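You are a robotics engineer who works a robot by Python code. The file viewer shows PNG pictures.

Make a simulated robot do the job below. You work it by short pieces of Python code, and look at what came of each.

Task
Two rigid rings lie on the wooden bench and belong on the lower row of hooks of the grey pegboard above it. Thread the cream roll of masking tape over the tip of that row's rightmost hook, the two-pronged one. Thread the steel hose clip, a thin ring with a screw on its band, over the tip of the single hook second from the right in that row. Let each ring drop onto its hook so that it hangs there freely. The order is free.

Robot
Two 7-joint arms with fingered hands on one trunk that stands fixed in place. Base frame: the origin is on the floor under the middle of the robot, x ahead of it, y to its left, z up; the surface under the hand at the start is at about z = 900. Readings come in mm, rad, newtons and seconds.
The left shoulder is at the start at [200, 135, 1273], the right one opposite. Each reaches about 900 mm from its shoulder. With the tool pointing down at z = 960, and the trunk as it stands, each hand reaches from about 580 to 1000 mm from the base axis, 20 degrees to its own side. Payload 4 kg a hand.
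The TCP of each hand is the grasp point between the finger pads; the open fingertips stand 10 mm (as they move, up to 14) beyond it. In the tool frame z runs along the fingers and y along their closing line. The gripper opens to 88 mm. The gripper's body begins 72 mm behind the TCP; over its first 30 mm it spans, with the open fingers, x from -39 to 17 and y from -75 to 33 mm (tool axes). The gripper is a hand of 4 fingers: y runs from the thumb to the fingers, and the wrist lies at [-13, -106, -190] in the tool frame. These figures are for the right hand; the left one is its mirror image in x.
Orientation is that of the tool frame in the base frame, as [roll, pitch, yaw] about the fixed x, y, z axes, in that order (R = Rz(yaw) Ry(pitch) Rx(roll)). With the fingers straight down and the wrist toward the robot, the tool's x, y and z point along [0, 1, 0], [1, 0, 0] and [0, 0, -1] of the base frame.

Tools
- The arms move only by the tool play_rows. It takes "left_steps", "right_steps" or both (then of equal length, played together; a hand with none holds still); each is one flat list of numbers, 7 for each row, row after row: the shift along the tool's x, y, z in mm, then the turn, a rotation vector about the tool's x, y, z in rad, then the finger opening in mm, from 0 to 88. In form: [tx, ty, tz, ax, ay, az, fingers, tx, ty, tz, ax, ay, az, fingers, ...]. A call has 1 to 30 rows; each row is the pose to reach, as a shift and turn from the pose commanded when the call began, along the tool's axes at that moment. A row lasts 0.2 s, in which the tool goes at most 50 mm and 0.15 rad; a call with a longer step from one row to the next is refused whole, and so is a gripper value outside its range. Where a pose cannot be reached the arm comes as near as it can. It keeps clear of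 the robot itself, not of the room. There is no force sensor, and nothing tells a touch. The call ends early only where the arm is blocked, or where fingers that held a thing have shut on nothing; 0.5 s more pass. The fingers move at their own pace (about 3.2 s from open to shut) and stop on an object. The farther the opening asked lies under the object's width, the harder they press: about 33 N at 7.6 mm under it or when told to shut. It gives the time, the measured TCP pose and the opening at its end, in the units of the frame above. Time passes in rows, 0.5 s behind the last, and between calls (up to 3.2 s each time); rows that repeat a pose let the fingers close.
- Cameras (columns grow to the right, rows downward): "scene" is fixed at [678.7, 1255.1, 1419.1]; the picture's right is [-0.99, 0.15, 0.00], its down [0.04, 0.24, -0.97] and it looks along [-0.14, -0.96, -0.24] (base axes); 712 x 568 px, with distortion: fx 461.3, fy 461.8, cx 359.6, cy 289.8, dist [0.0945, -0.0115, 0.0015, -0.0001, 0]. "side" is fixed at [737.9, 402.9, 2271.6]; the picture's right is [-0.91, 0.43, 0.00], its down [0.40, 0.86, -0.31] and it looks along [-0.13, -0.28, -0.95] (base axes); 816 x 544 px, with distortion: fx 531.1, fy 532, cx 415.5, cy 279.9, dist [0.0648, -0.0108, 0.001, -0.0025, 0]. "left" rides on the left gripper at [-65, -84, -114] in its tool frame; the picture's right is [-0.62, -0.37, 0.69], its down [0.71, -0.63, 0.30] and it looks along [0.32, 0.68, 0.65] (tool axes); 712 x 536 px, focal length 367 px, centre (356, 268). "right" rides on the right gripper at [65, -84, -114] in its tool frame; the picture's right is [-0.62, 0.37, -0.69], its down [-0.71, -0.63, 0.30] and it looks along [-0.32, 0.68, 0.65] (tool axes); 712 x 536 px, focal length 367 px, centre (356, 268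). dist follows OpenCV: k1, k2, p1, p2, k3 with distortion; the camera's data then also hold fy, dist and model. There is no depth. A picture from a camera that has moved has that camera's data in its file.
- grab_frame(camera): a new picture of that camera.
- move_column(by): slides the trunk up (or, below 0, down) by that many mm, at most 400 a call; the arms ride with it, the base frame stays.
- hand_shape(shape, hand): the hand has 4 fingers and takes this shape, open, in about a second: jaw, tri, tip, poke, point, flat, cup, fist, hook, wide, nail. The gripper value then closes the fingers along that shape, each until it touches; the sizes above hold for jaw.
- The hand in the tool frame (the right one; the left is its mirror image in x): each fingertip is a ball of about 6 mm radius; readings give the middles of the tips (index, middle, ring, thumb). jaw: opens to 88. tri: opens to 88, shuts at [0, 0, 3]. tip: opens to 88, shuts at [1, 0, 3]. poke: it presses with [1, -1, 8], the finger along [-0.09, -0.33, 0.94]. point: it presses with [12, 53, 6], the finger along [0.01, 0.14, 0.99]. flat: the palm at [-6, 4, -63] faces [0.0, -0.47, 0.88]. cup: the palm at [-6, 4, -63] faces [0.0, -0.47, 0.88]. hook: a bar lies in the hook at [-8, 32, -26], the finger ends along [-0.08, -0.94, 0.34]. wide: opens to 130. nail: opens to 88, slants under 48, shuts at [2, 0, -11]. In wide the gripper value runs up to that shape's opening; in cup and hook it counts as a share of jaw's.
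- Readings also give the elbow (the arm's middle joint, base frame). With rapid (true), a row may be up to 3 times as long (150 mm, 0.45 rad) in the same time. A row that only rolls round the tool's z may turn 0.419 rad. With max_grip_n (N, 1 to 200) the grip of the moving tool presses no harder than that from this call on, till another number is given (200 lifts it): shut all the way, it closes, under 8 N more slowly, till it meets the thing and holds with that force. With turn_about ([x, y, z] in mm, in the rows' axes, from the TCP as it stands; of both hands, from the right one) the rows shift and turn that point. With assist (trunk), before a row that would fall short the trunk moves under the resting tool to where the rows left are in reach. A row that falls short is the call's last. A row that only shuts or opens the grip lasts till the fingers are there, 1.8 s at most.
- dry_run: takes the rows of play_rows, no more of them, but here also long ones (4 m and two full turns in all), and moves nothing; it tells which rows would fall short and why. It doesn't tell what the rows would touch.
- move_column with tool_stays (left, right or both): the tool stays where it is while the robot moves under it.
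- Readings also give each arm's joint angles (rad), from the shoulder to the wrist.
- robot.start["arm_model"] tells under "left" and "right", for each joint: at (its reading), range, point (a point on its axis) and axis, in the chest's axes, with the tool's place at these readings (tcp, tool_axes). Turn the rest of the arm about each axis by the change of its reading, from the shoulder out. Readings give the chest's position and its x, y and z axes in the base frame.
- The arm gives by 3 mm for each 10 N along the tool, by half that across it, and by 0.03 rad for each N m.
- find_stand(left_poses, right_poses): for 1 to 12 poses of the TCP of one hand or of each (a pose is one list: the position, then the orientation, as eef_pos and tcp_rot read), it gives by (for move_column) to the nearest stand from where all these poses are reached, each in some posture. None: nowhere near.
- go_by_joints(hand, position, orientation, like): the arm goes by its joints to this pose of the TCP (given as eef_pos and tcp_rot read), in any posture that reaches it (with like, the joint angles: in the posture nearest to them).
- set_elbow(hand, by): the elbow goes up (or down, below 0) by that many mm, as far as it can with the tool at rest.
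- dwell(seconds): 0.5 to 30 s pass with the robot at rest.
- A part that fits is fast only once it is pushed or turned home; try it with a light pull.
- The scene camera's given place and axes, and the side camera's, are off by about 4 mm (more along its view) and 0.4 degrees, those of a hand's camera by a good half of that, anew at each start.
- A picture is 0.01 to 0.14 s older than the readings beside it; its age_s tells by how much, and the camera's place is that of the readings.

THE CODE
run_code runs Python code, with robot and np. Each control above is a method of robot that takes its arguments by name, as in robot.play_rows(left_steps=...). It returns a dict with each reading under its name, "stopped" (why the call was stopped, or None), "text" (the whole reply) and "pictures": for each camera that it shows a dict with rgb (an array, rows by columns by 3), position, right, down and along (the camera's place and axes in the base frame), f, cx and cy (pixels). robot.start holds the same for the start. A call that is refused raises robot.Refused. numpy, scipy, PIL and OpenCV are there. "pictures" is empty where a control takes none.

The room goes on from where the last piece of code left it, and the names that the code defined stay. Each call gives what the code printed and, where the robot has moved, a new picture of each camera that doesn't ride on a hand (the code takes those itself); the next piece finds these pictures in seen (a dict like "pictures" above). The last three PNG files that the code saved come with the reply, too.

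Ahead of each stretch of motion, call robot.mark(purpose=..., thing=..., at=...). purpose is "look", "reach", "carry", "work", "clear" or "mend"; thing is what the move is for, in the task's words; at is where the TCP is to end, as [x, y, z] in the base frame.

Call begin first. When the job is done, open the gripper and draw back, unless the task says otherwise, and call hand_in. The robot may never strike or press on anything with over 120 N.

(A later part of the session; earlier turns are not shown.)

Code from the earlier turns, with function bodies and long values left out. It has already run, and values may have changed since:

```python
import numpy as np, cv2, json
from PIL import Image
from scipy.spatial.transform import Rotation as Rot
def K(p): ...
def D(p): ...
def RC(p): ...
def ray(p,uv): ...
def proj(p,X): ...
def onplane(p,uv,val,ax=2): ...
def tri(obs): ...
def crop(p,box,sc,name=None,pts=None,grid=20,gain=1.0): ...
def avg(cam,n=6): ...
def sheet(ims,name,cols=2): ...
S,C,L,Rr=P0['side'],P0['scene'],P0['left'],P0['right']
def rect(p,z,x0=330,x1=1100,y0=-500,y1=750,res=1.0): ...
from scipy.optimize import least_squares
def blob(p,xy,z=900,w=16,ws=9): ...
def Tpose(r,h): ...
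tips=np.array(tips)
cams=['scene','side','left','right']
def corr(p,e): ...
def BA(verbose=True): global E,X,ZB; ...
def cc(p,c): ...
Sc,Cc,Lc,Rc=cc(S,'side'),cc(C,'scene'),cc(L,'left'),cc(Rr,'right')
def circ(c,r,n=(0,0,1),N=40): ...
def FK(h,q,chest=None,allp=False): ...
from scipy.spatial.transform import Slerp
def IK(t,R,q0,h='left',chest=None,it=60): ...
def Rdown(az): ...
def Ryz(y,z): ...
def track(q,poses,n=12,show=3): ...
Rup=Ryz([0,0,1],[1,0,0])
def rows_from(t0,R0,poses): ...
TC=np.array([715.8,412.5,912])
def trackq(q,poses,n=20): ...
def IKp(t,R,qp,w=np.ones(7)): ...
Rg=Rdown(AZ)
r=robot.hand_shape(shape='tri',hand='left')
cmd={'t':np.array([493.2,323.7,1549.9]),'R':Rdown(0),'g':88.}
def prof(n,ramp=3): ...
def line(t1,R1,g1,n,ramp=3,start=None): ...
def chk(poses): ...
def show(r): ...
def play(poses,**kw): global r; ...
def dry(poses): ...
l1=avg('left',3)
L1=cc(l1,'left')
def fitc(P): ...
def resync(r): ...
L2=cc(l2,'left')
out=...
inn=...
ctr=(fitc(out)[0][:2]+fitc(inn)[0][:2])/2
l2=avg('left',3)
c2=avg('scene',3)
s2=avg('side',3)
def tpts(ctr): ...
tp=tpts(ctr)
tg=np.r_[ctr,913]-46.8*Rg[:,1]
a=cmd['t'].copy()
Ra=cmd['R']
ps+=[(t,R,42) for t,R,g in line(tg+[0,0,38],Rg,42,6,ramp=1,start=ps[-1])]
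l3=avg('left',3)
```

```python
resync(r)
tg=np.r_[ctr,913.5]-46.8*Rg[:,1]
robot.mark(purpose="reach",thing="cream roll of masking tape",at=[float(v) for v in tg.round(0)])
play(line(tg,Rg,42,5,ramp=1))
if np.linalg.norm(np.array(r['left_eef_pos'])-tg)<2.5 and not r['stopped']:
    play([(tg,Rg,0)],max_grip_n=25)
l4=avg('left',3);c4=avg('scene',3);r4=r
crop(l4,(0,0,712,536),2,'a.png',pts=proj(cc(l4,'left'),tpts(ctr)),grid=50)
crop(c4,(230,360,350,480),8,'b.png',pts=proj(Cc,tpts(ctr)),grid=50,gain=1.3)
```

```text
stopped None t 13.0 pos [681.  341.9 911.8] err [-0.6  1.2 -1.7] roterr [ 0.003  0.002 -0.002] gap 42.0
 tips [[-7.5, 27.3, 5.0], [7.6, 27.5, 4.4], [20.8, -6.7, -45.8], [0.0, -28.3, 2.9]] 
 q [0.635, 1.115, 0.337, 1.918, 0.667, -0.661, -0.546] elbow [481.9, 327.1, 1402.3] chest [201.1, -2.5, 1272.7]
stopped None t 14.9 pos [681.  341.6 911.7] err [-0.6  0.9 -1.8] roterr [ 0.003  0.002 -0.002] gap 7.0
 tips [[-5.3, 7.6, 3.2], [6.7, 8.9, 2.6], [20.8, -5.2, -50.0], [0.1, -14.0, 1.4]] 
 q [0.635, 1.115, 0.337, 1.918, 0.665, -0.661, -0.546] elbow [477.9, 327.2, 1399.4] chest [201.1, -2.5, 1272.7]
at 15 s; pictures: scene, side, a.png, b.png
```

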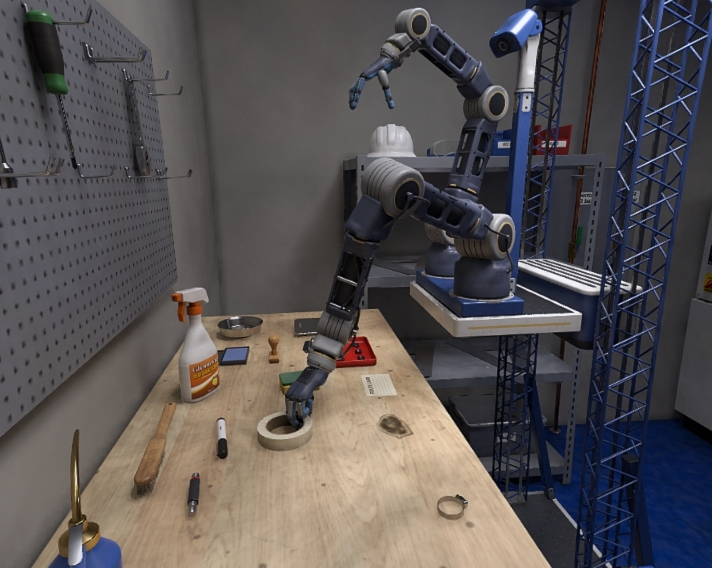

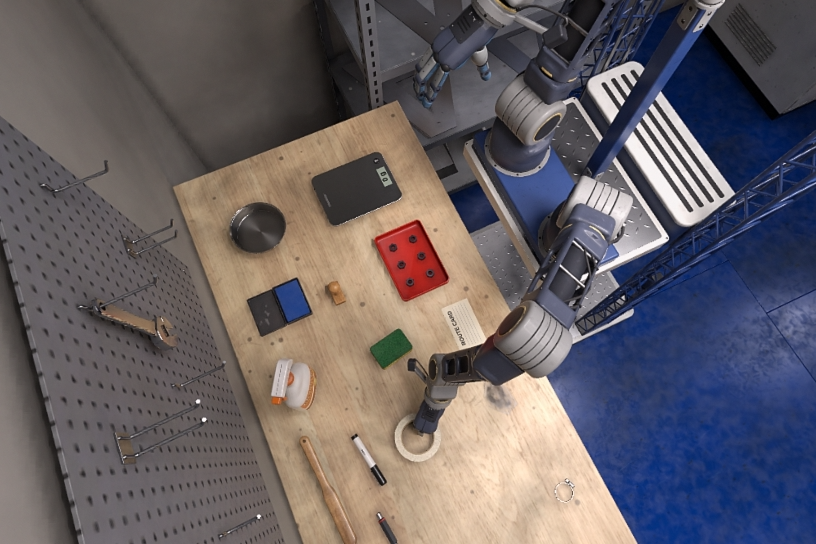

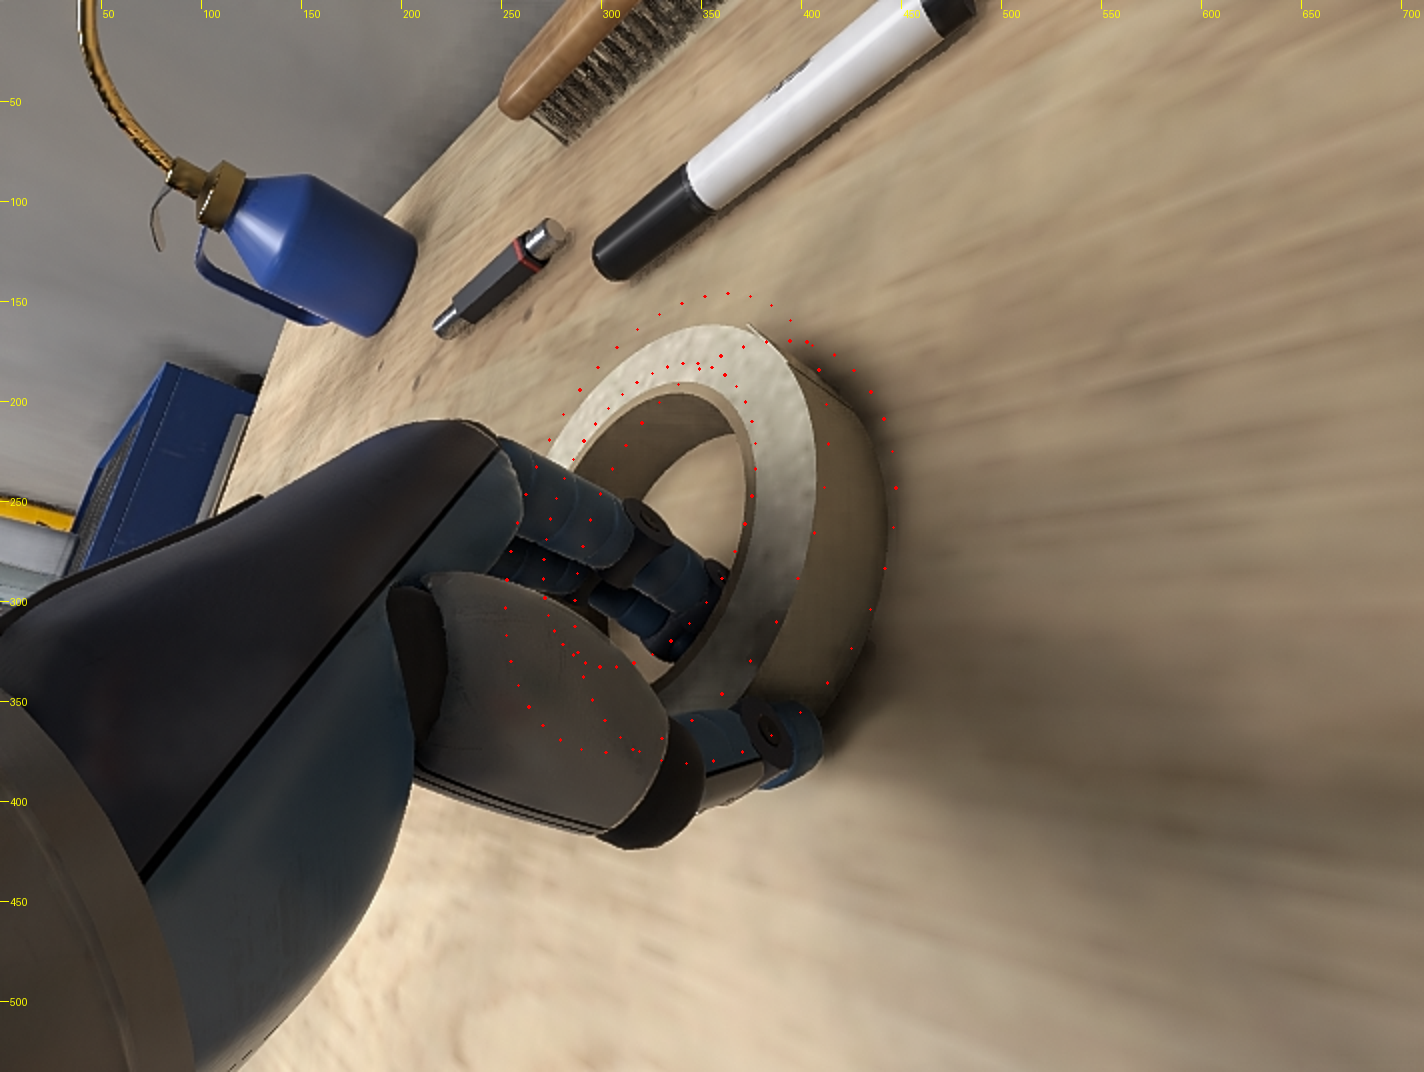

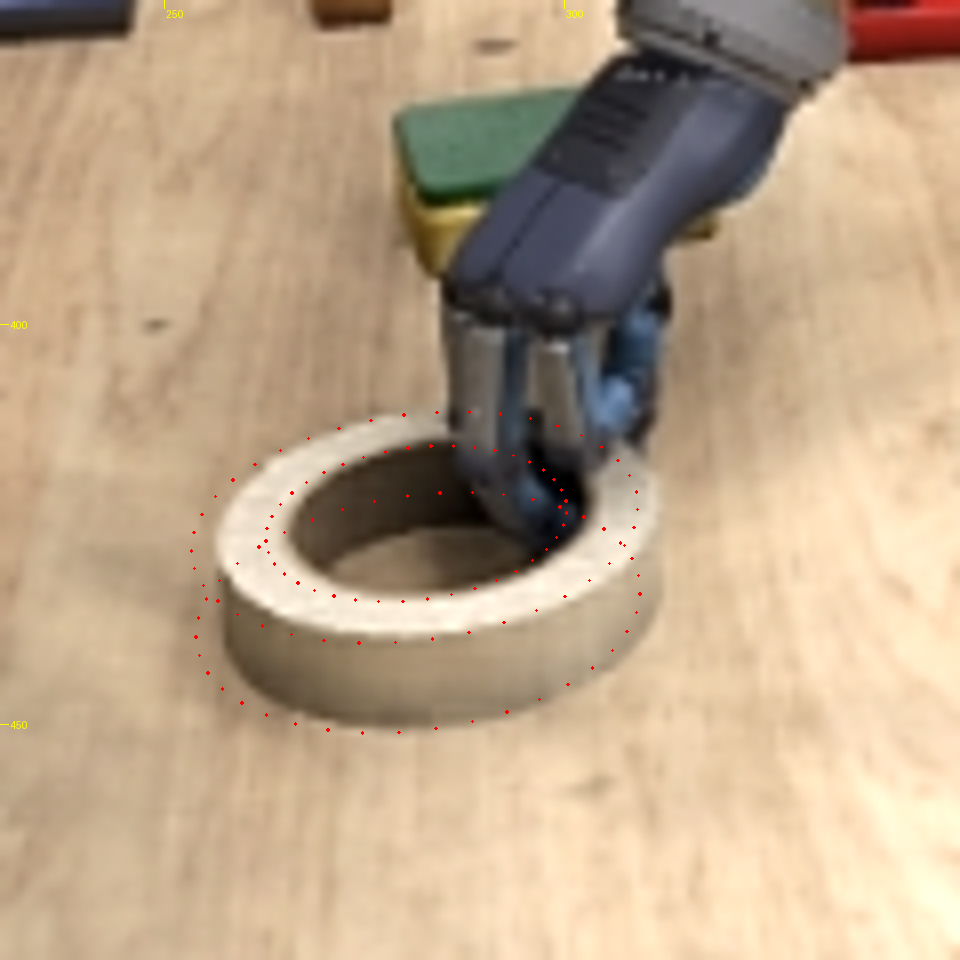

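```python
cmd['t']=cmd['t']+[-0.3,0.5,-1.2]
robot.mark(purpose="carry",thing="cream roll of masking tape",at=[985,-97,1344])
play(line(cmd['t']+[0,-4,55],Rg,0,5,ramp=2))
l5=avg('left',3);c5=avg('scene',3);s5=avg('side',3);r5=r
t,R=Tpose(r,'left')
def ringpts(t,R,ct,nt,ro=56.3,ri=38,h=24):
    c=t+R@np.array(ct);n=R@np.array(nt);n=n/np.linalg.norm(n)
    return np.vstack([circ(c-n*h/2,ro,n),circ(c-n*h/2,ri,n),circ(c+n*h/2,ro,n)])
CT=np.array([0.5,41,0.3]);NT=np.array([0,0,1.])
tp=ringpts(t,R,CT,NT)
crop(l5,(200,120,500,440),4,'a.png',pts=proj(cc(l5,'left'),tp),grid=20)
u=proj(Cc,t+R@CT)[0];v=proj(Sc,t+R@CT)[0]
sheet([crop(c5,(u[0]-50,u[1]-50,u[0]+50,u[1]+50),7,pts=proj(Cc,tp)),crop(s5,(v[0]-50,v[1]-50,v[0]+50,v[1]+50),7,pts=proj(Sc,tp))],'b.png')
```

```text
stopped None t 16.3 pos [680.8 336.6 966.3] err [-0.5 -0.6 -1. ] roterr [ 0.003  0.002 -0.002] gap 5.5
 tips [[-8.7, 6.7, 3.4], [5.4, 8.8, 3.2], [20.9, -4.2, -53.7], [0.1, -14.0, 1.4]] 
 q [0.625, 0.962, 0.339, 1.99, 0.771, -0.599, -0.604] elbow [463.2, 309.1, 1449.0] chest [201.1, -2.5, 1272.1]
at 16 s; pictures: scene, side, a.png, b.png
```

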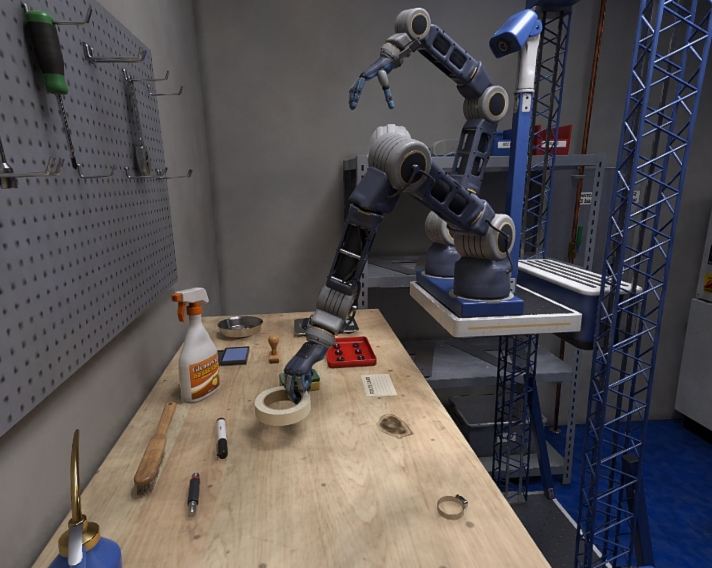

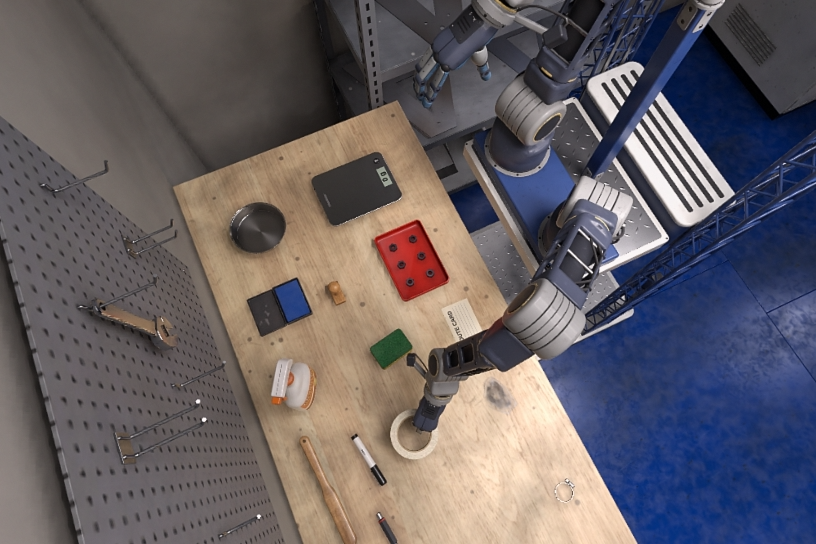

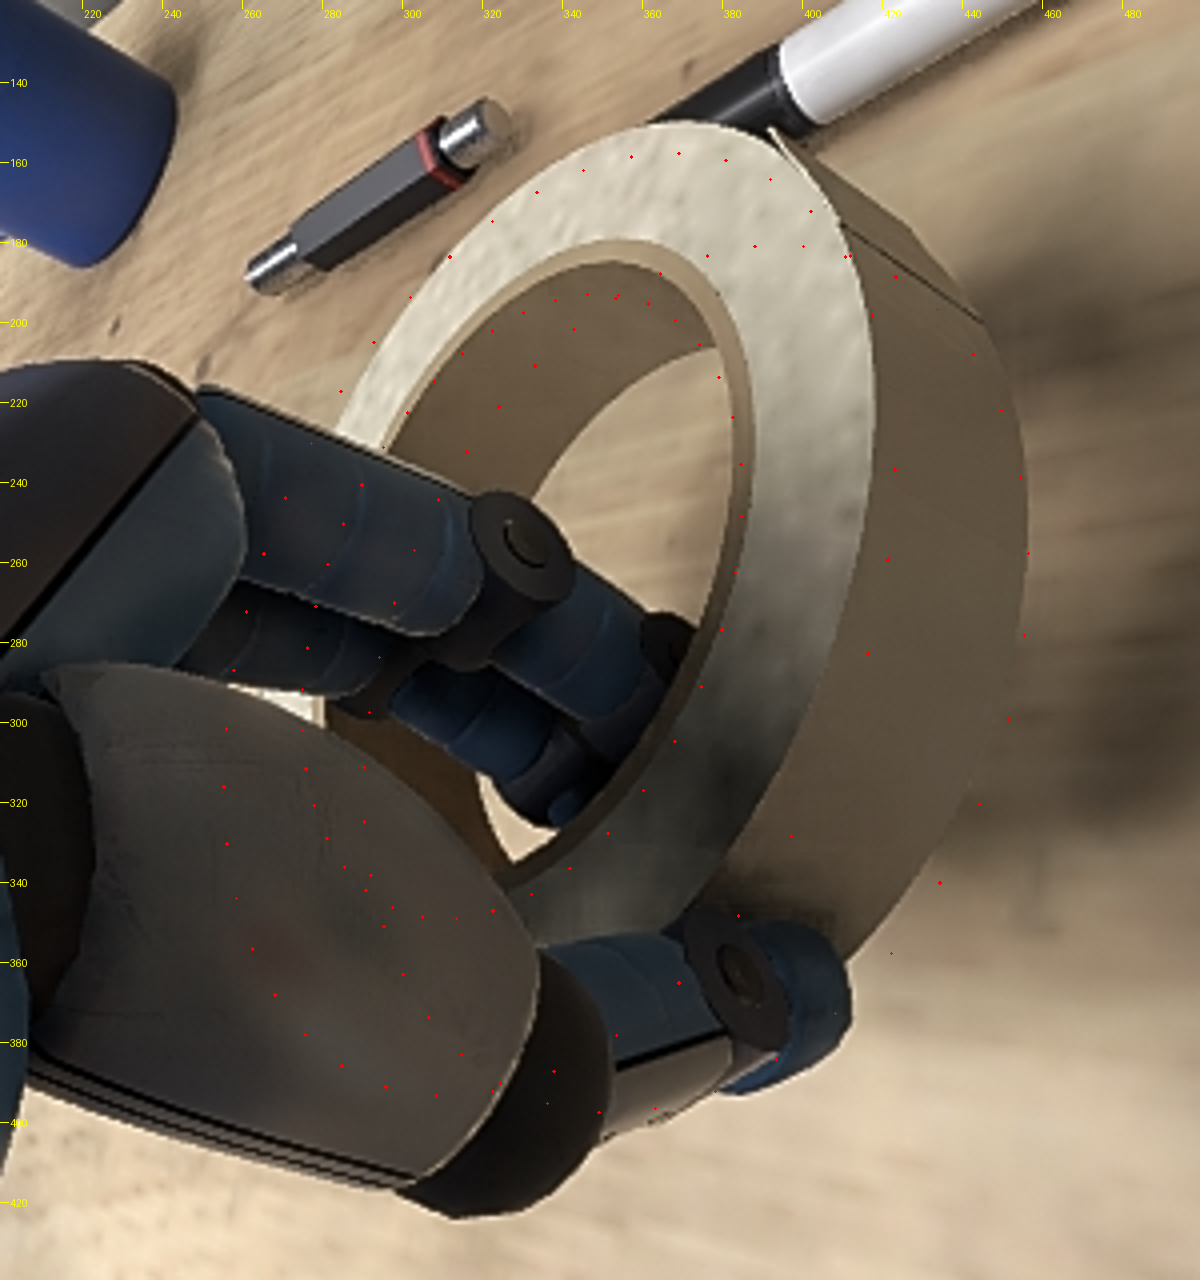

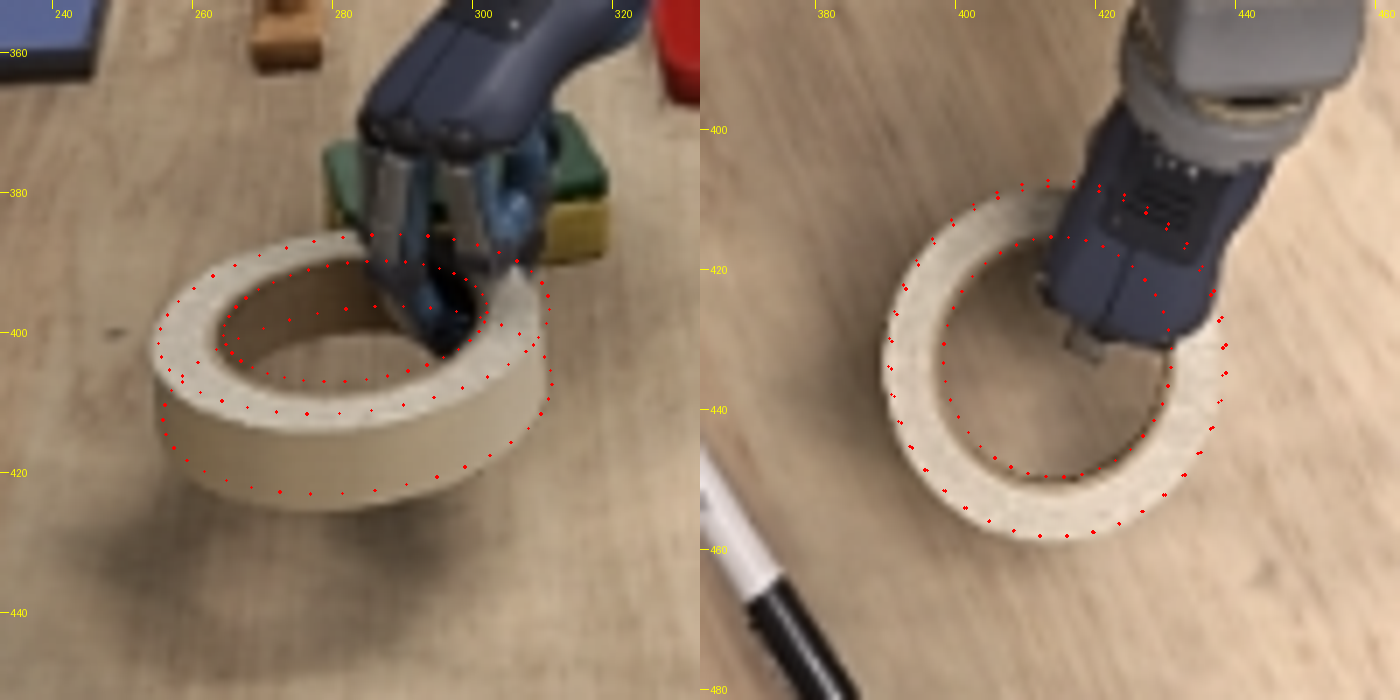

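```python
def bez(P,R1,g1,n,ramp=3,rs=(0,1),start=None,gs=(0,1)):
    t0,R0,g0=start or (cmd['t'],cmd['R'],cmd['g']);P=np.array([t0]+list(P),float)
    from math import comb
    m=len(P)-1;u=np.linspace(0,1,400);B=sum(comb(m,k)*np.outer(u**k*(1-u)**(m-k),P[k]) for k in range(m+1))
    sL=np.r_[0,np.cumsum(np.linalg.norm(np.diff(B,axis=0),axis=1))];sL/=sL[-1]
    sl=Slerp([0,1],Rot.from_matrix([R0,R1]));o=[]
    for a in prof(n,ramp):
        t=np.array([np.interp(a,sL,B[:,i]) for i in range(3)])
        o.append((t,sl(np.clip((a-rs[0])/(rs[1]-rs[0]),0,1)).as_matrix(),g0+(g1-g0)*np.clip((a-gs[0])/(gs[1]-gs[0]),0,1)))
    return o
def segd(p,a,b):
    a=np.array(a,float);b=np.array(b,float);u=np.clip(((p-a)@(b-a))/((b-a)@(b-a)),0,1);return np.linalg.norm(p-a-np.multiply.outer(u,b-a),axis=-1)
def sim(ps,q,held=None,every=2):
    for k,(t,R,g) in enumerate(ps):
        q,e=IK(t,R,q);pts=FK('left',q,None,True)[2]
        H=np.vstack([t+np.array([[0,60,0],[0,-50,0],[-65,-84,-114],[13,-106,-190],[0,0,10]])@R.T]+([held(t,R)] if held else []))
        dr=min(segd(tips[4:],pts[3],pts[5]).min(),segd(tips[4:],pts[1],pts[3]).min())
        if k%every==0 or k==len(ps)-1: print(k,t.round(0),q.round(2),round(e,3),'elb',pts[3].round(0),'bottle axis',segd(H,[915,150,900],[915,150,1157]).min().round(0),'rhand',dr.round(0))
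    return q
ps=bez([(700,270,1120),(790,-80,1365),(895,-96,1370)],Rup,0,21,rs=(0.0,0.95))
sim(ps,r['left_joint angles'],lambda t,R:ringpts(t,R,CT,NT));dry(ps)
```

```text
0 [682. 334. 974.] [ 0.63  0.95  0.35  2.01  0.75 -0.62 -0.59] 0.0 elb [ 460.  307. 1454.] bottle axis 236.0 rhand 360.0
2 [ 689.  308. 1017.] [ 0.65  0.87  0.44  2.12  0.64 -0.75 -0.48] 0.0 elb [ 446.  300. 1479.] bottle axis 211.0 rhand 348.0
4 [ 702.  263. 1073.] [ 0.62  0.78  0.52  2.24  0.55 -0.95 -0.37] 0.0 elb [ 436.  279. 1504.] bottle axis 170.0 rhand 325.0
6 [ 717.  214. 1124.] [ 0.54  0.73  0.58  2.31  0.51 -1.14 -0.31] 0.0 elb [ 435.  252. 1520.] bottle axis 131.0 rhand 300.0
8 [ 734.  162. 1172.] [ 0.44  0.7   0.62  2.32  0.5  -1.33 -0.3 ] 0.0 elb [ 439.  223. 1528.] bottle axis 122.0 rhand 272.0
10 [ 753.  109. 1218.] [ 0.33  0.7   0.64  2.28  0.47 -1.49 -0.32] 0.0 elb [ 447.  195. 1528.] bottle axis 161.0 rhand 243.0
12 [ 775.   55. 1262.] [ 0.22  0.72  0.64  2.19  0.41 -1.61 -0.37] 0.0 elb [ 458.  168. 1522.] bottle axis 175.0 rhand 219.0
14 [ 801.    1. 1303.] [ 0.11  0.76  0.61  2.05  0.31 -1.68 -0.45] 0.0 elb [ 471.  141. 1511.] bottle axis 206.0 rhand 199.0
16 [ 834.  -51. 1341.] [-0.    0.83  0.55  1.84  0.17 -1.69 -0.51] 0.0 elb [ 486.  114. 1492.] bottle axis 252.0 rhand 186.0
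18 [ 876.  -89. 1366.] [-0.08  0.92  0.5   1.59  0.06 -1.61 -0.55] 0.0 elb [ 503.   92. 1465.] bottle axis 290.0 rhand 187.0
20 [ 895.  -96. 1370.] [-0.1   0.95  0.5   1.49  0.05 -1.55 -0.56] 0.0 elb [ 509.   86. 1454.] bottle axis 296.0 rhand 191.0
(np.float64(36.38750916863077), 0.10006066901923838, 21) every row is in reach
left fingertips at the last pose, as now bent (base frame): [[898.0, -105.0, 1377.0], [899.0, -90.0, 1379.0], [841.0, -75.0, 1366.0], [897.0, -96.0, 1356.0]]
at 16 s; pictures: scene, side
```

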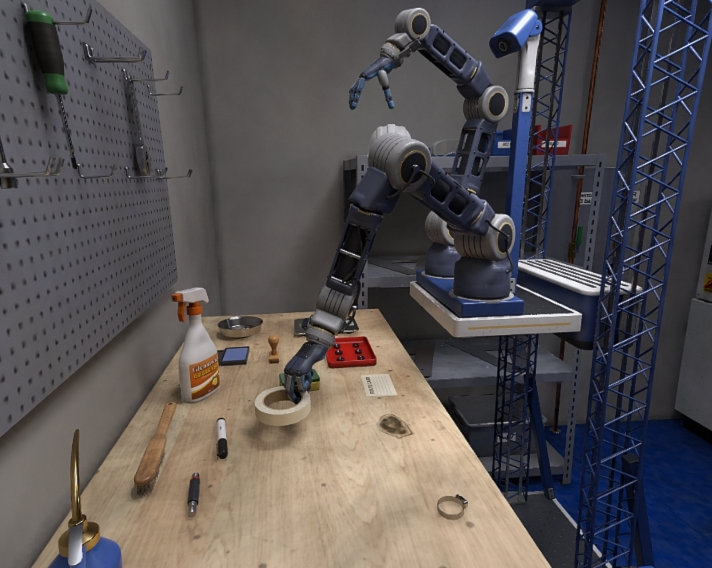

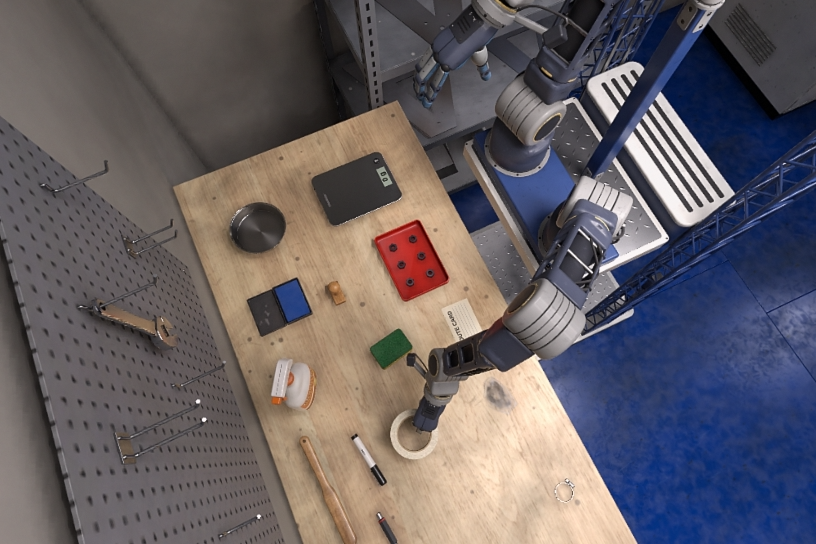

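```python
play(ps)
def seg(a,b,n): return np.array(a)+np.outer(np.linspace(0,1,n),np.array(b)-np.array(a))
def hookpts(names):
    return np.vstack([np.vstack([seg(X[a],X[b],3),seg(X[b],X[c],5)]) for a,b,c in names])
HD=hookpts([('dTipR','dBendR','dRootR'),('dTipL','dBendL','dRootL')]);HS=hookpts([('sTip','sBend','sRoot')])
def views(pts,c,box=(200,120,500,440),w=50,sc=6):
    V={k:avg(k,3) for k in cams}
    crop(V['left'],box,4,'a.png',pts=proj(cc(V['left'],'left'),pts),grid=20,gain=1.3)
    ims=[]
    for k in ['scene','side','right']:
        q=cc(V[k],k);u=proj(q,c)[0];ims.append(crop(V[k],(u[0]-w,u[1]-w,u[0]+w,u[1]+w),sc,pts=proj(q,pts),grid=10,gain=1.3))
    sheet(ims,'b.png');return V
t,R=Tpose(r,'left');r6=r
CT=np.array([0,44,1.5])
V6=views(np.vstack([ringpts(t,R,CT,NT),HD]),[930,-97,1410])
```

```text
stopped None t 21.4 pos [ 897.2  -95.3 1368.7] err [ 2.2  0.7 -1.3] roterr [ 0.     0.    -0.002] gap 4.7
 tips [[-11.1, 5.3, 2.2], [3.2, 9.0, 4.4], [20.9, -3.0, -55.4], [1.3, -15.9, 2.7]] 
 q [-0.103, 0.949, 0.478, 1.494, 0.061, -1.555, -0.539] elbow [509.2, 87.8, 1453.0] chest [201.2, -2.9, 1272.2]
at 21 s; pictures: scene, side, a.png, b.png
```

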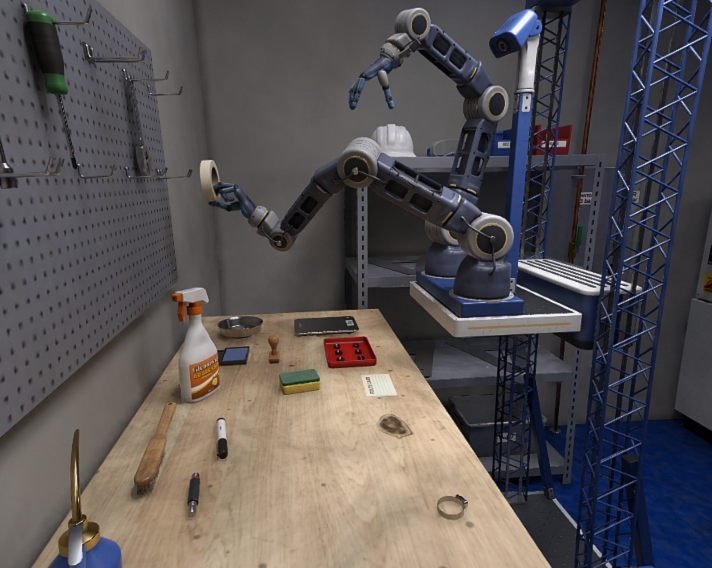

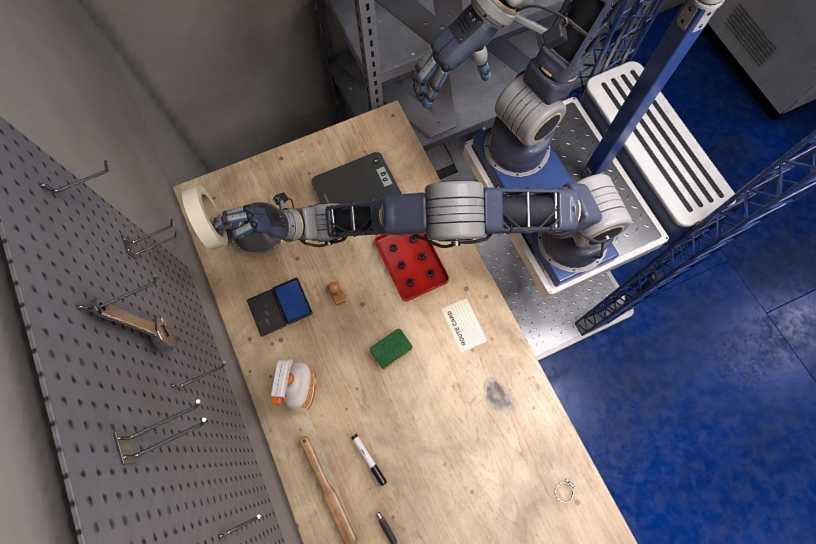

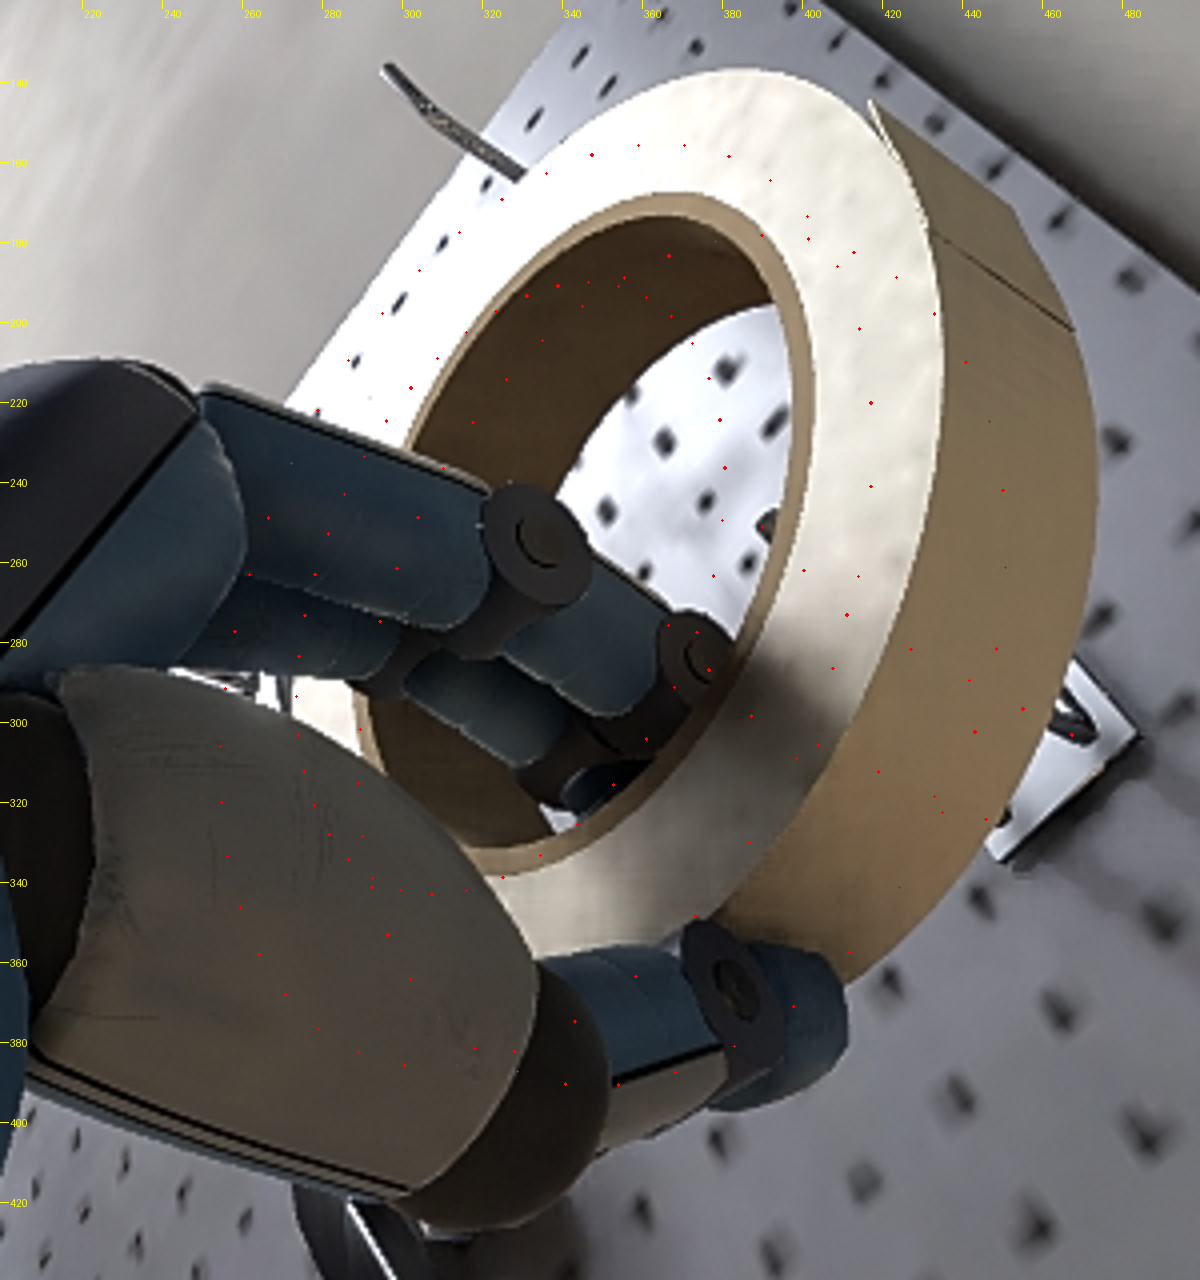

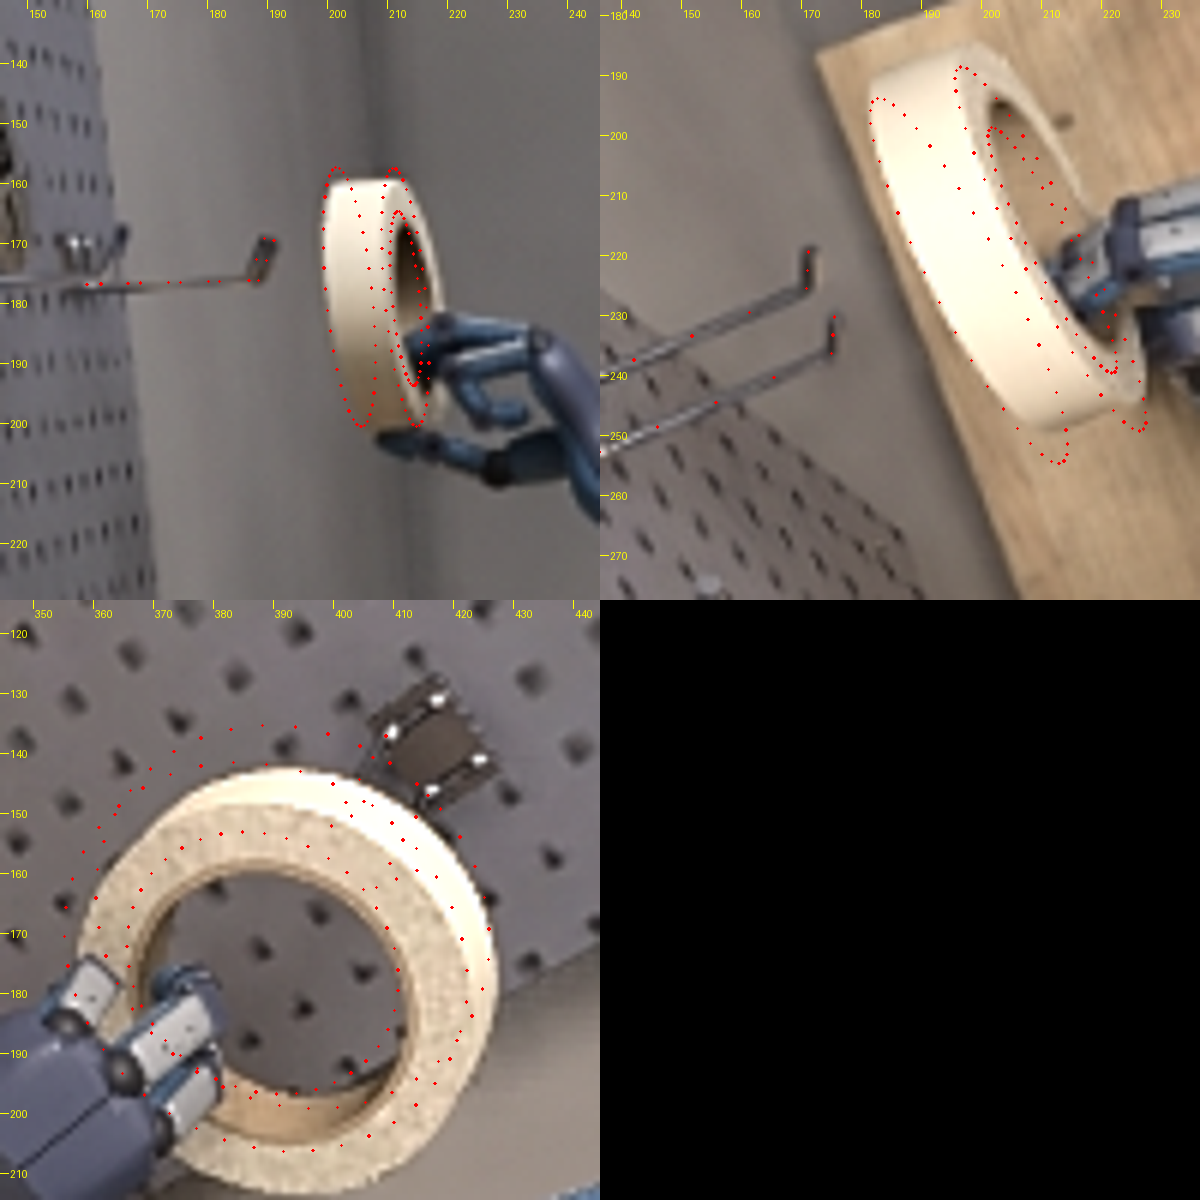

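```python
def px(pts,x0,y0,sc): return [(x0+u/sc-.5,y0+v/sc-.5) for u,v in pts]
def fitring(obs,c0,n0):
    n0=np.array(n0,float);a=np.cross(n0,[.3,.5,.81]);a/=np.linalg.norm(a);b=np.cross(n0,a)
    def un(v): n=n0+v[3]*a+v[4]*b;return v[:3],n/np.linalg.norm(n)
    RS=[(ray(p,uv),rad,off) for p,uvs,rad,off in obs for uv in uvs]
    def f(v):
        c,n=un(v);o=[]
        for (O,d),rad,off in RS:
            cc_=c+off*n;Pp=O+d*((cc_-O)@n)/(d@n);o.append(np.linalg.norm(Pp-cc_)-rad)
        return o
    o=least_squares(f,np.r_[c0,0,0],x_scale=[1,1,1,.02,.02]);return (*un(o.x),o.fun.round(1))
Lq=cc(V6['left'],'left');Rq=cc(V6['right'],'right')
obs=[(Lq,px([(745,68),(945,370),(902,610),(802,805),(530,170)],200,120,4),56.6,-12),
(Lq,px([(672,215),(793,440),(505,848),(412,447),(540,272),(720,688),(385,772)],200,120,4),38.1,-12),
(Lq,px([(1099,480),(1000,815),(850,980),(1070,660)],200,120,4),56.6,12),
(Lq,px([(770,305),(560,492),(650,368)],200,120,4),38.1,12),
(Rq,px([(257,271),(408,435),(300,543),(165,318)],345,115,6),38.1,-12),(Rq,px([(285,167),(498,375)],345,115,6),56.6,12)]
for ob in (obs[:4],obs):
    c,n,f=fitring(ob,t+R@CT,[1,0,0]);print(c,n,f,R.T@(c-t),R.T@n)
CT=R.T@(c-t);NT=R.T@n
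V6=views(np.vstack([ringpts(t,R,CT,NT),HD]),[930,-97,1410])
```

```text
[ 898.824 -107.105 1409.129] [ 0.997 -0.058 -0.048] [-0.1 -0.4 -0.2 -0.5  0.5  0.2  0.2 -0.2  0.7 -0.1  1.4  0.1  0.  -0.1
 -0.5 -0.  -0.3 -0.8 -0.4] [-11.802  40.429   1.637] [-0.056 -0.048  0.997]
[ 897.841 -107.36  1408.01 ] [ 0.997 -0.062 -0.055] [-0.5 -0.3 -0.  -0.5  0.4  0.1  0.5 -0.6  0.6 -0.2  1.5 -0.4 -0.2 -0.5
 -1.  -0.3 -0.3 -0.5 -0.2  0.2 -0.5  1.5 -0.1  1.  -0.6] [-12.059  39.31    0.655] [-0.06  -0.055  0.997]
at 21 s; pictures: a.png, b.png
```

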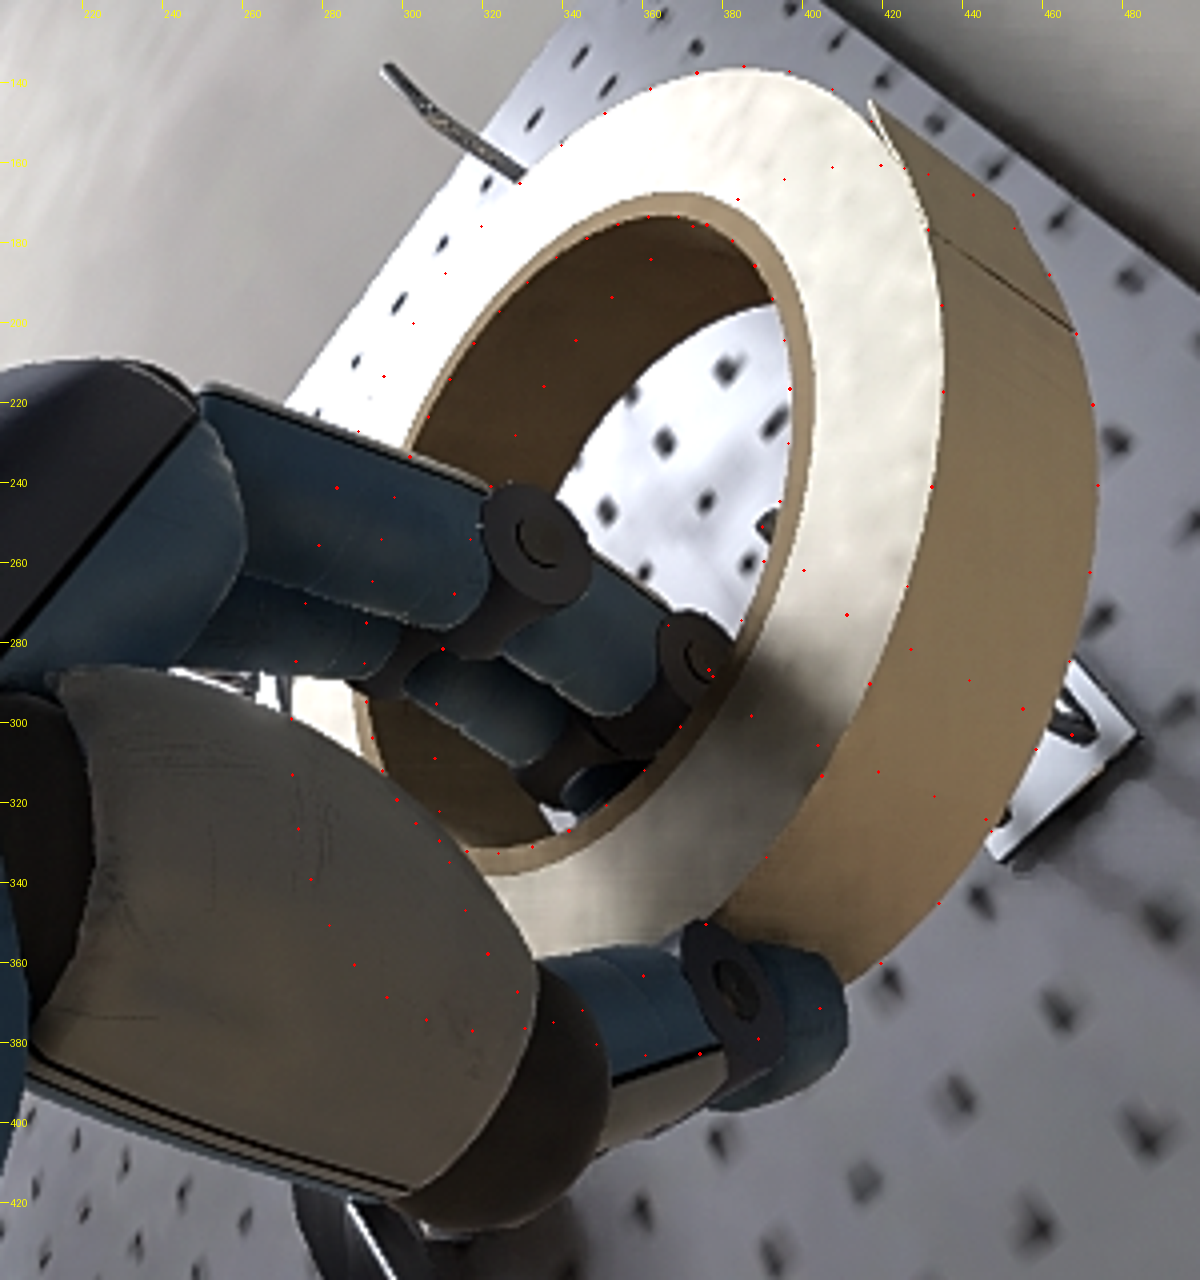

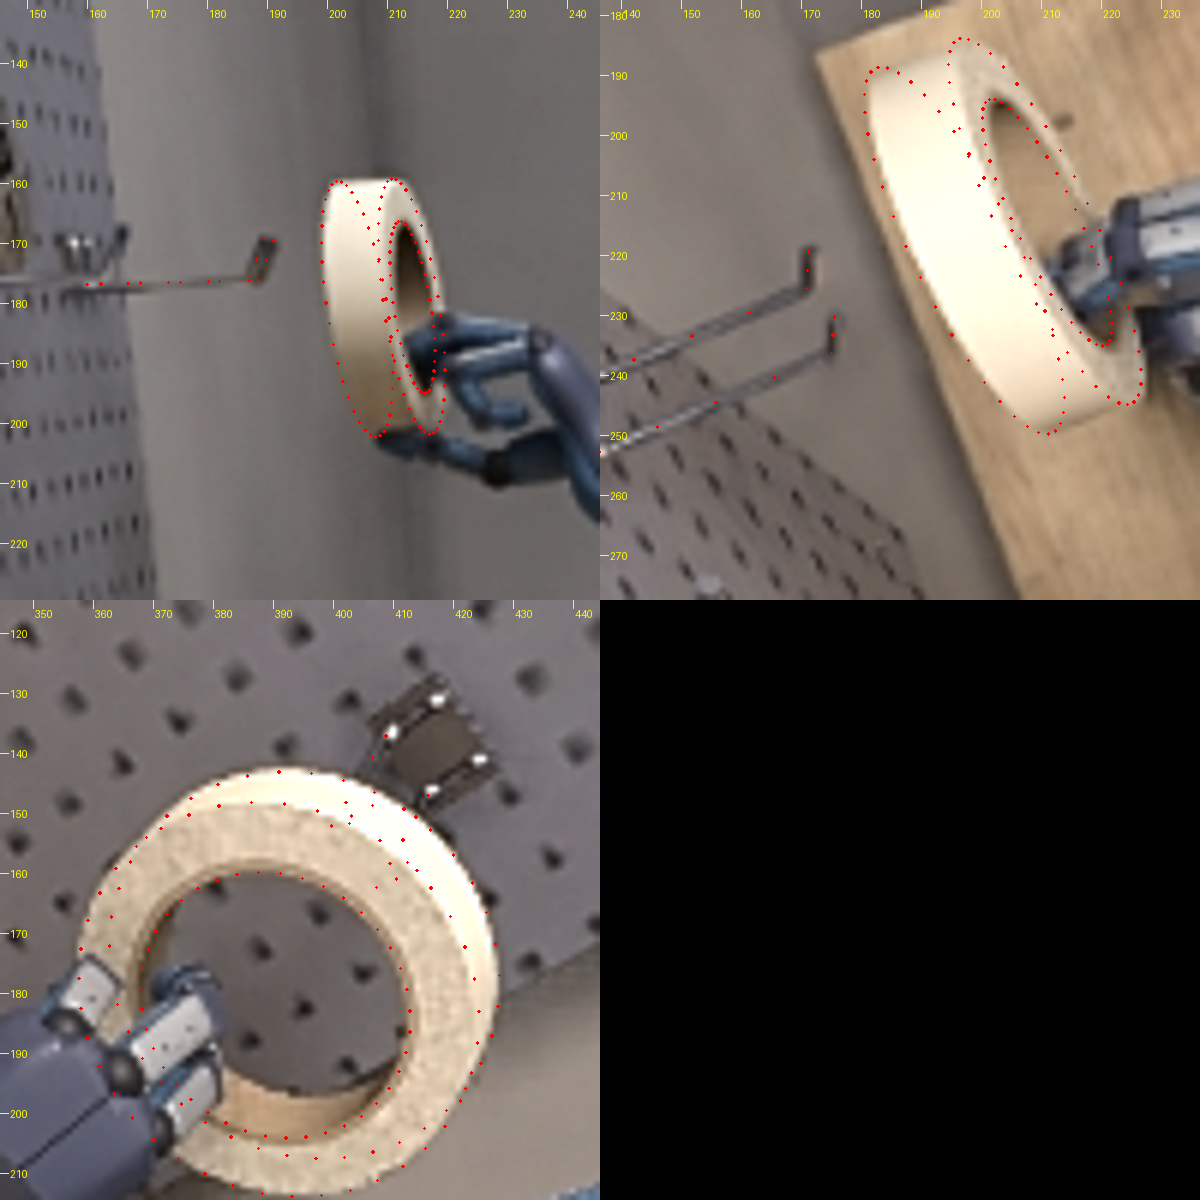

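```python
a=cmd['t'].copy()
d=[(3,4,1.5),(10,8.5,3.3),(20,10.5,4),(31,10.5,4),(42,10.5,4),(53,10.5,4),(63,10.5,3),(72,10.5,-1),(79,10.5,-7),(84,10.5,-14),(86.5,10.5,-19),(87,10.5,-21)]
robot.mark(purpose="carry",thing="cream roll of masking tape",at=[float(v) for v in (a+d[-1]).round(0)])
play([(a+x,Rup,0) for x in d])
t,R=Tpose(r,'left');print(t+R@CT)
V7=views(np.vstack([ringpts(t,R,CT,NT),HD]),[975,-97,1400])
```

```text
stopped None t 24.1 pos [ 982.5  -83.7 1350.2] err [0.5 1.8 1.2] roterr [ 0.003  0.    -0.003] gap 4.4
 tips [[-11.7, 7.2, 2.4], [3.2, 9.0, 4.4], [20.9, -3.0, -55.4], [-4.3, -13.2, 2.8]] 
 q [-0.136, 1.162, 0.422, 1.049, 0.002, -1.314, -0.492] elbow [536.2, 71.5, 1384.1] chest [201.2, -2.9, 1272.2]
[ 983.129  -95.879 1389.473]
at 24 s; pictures: scene, side, a.png, b.png
```

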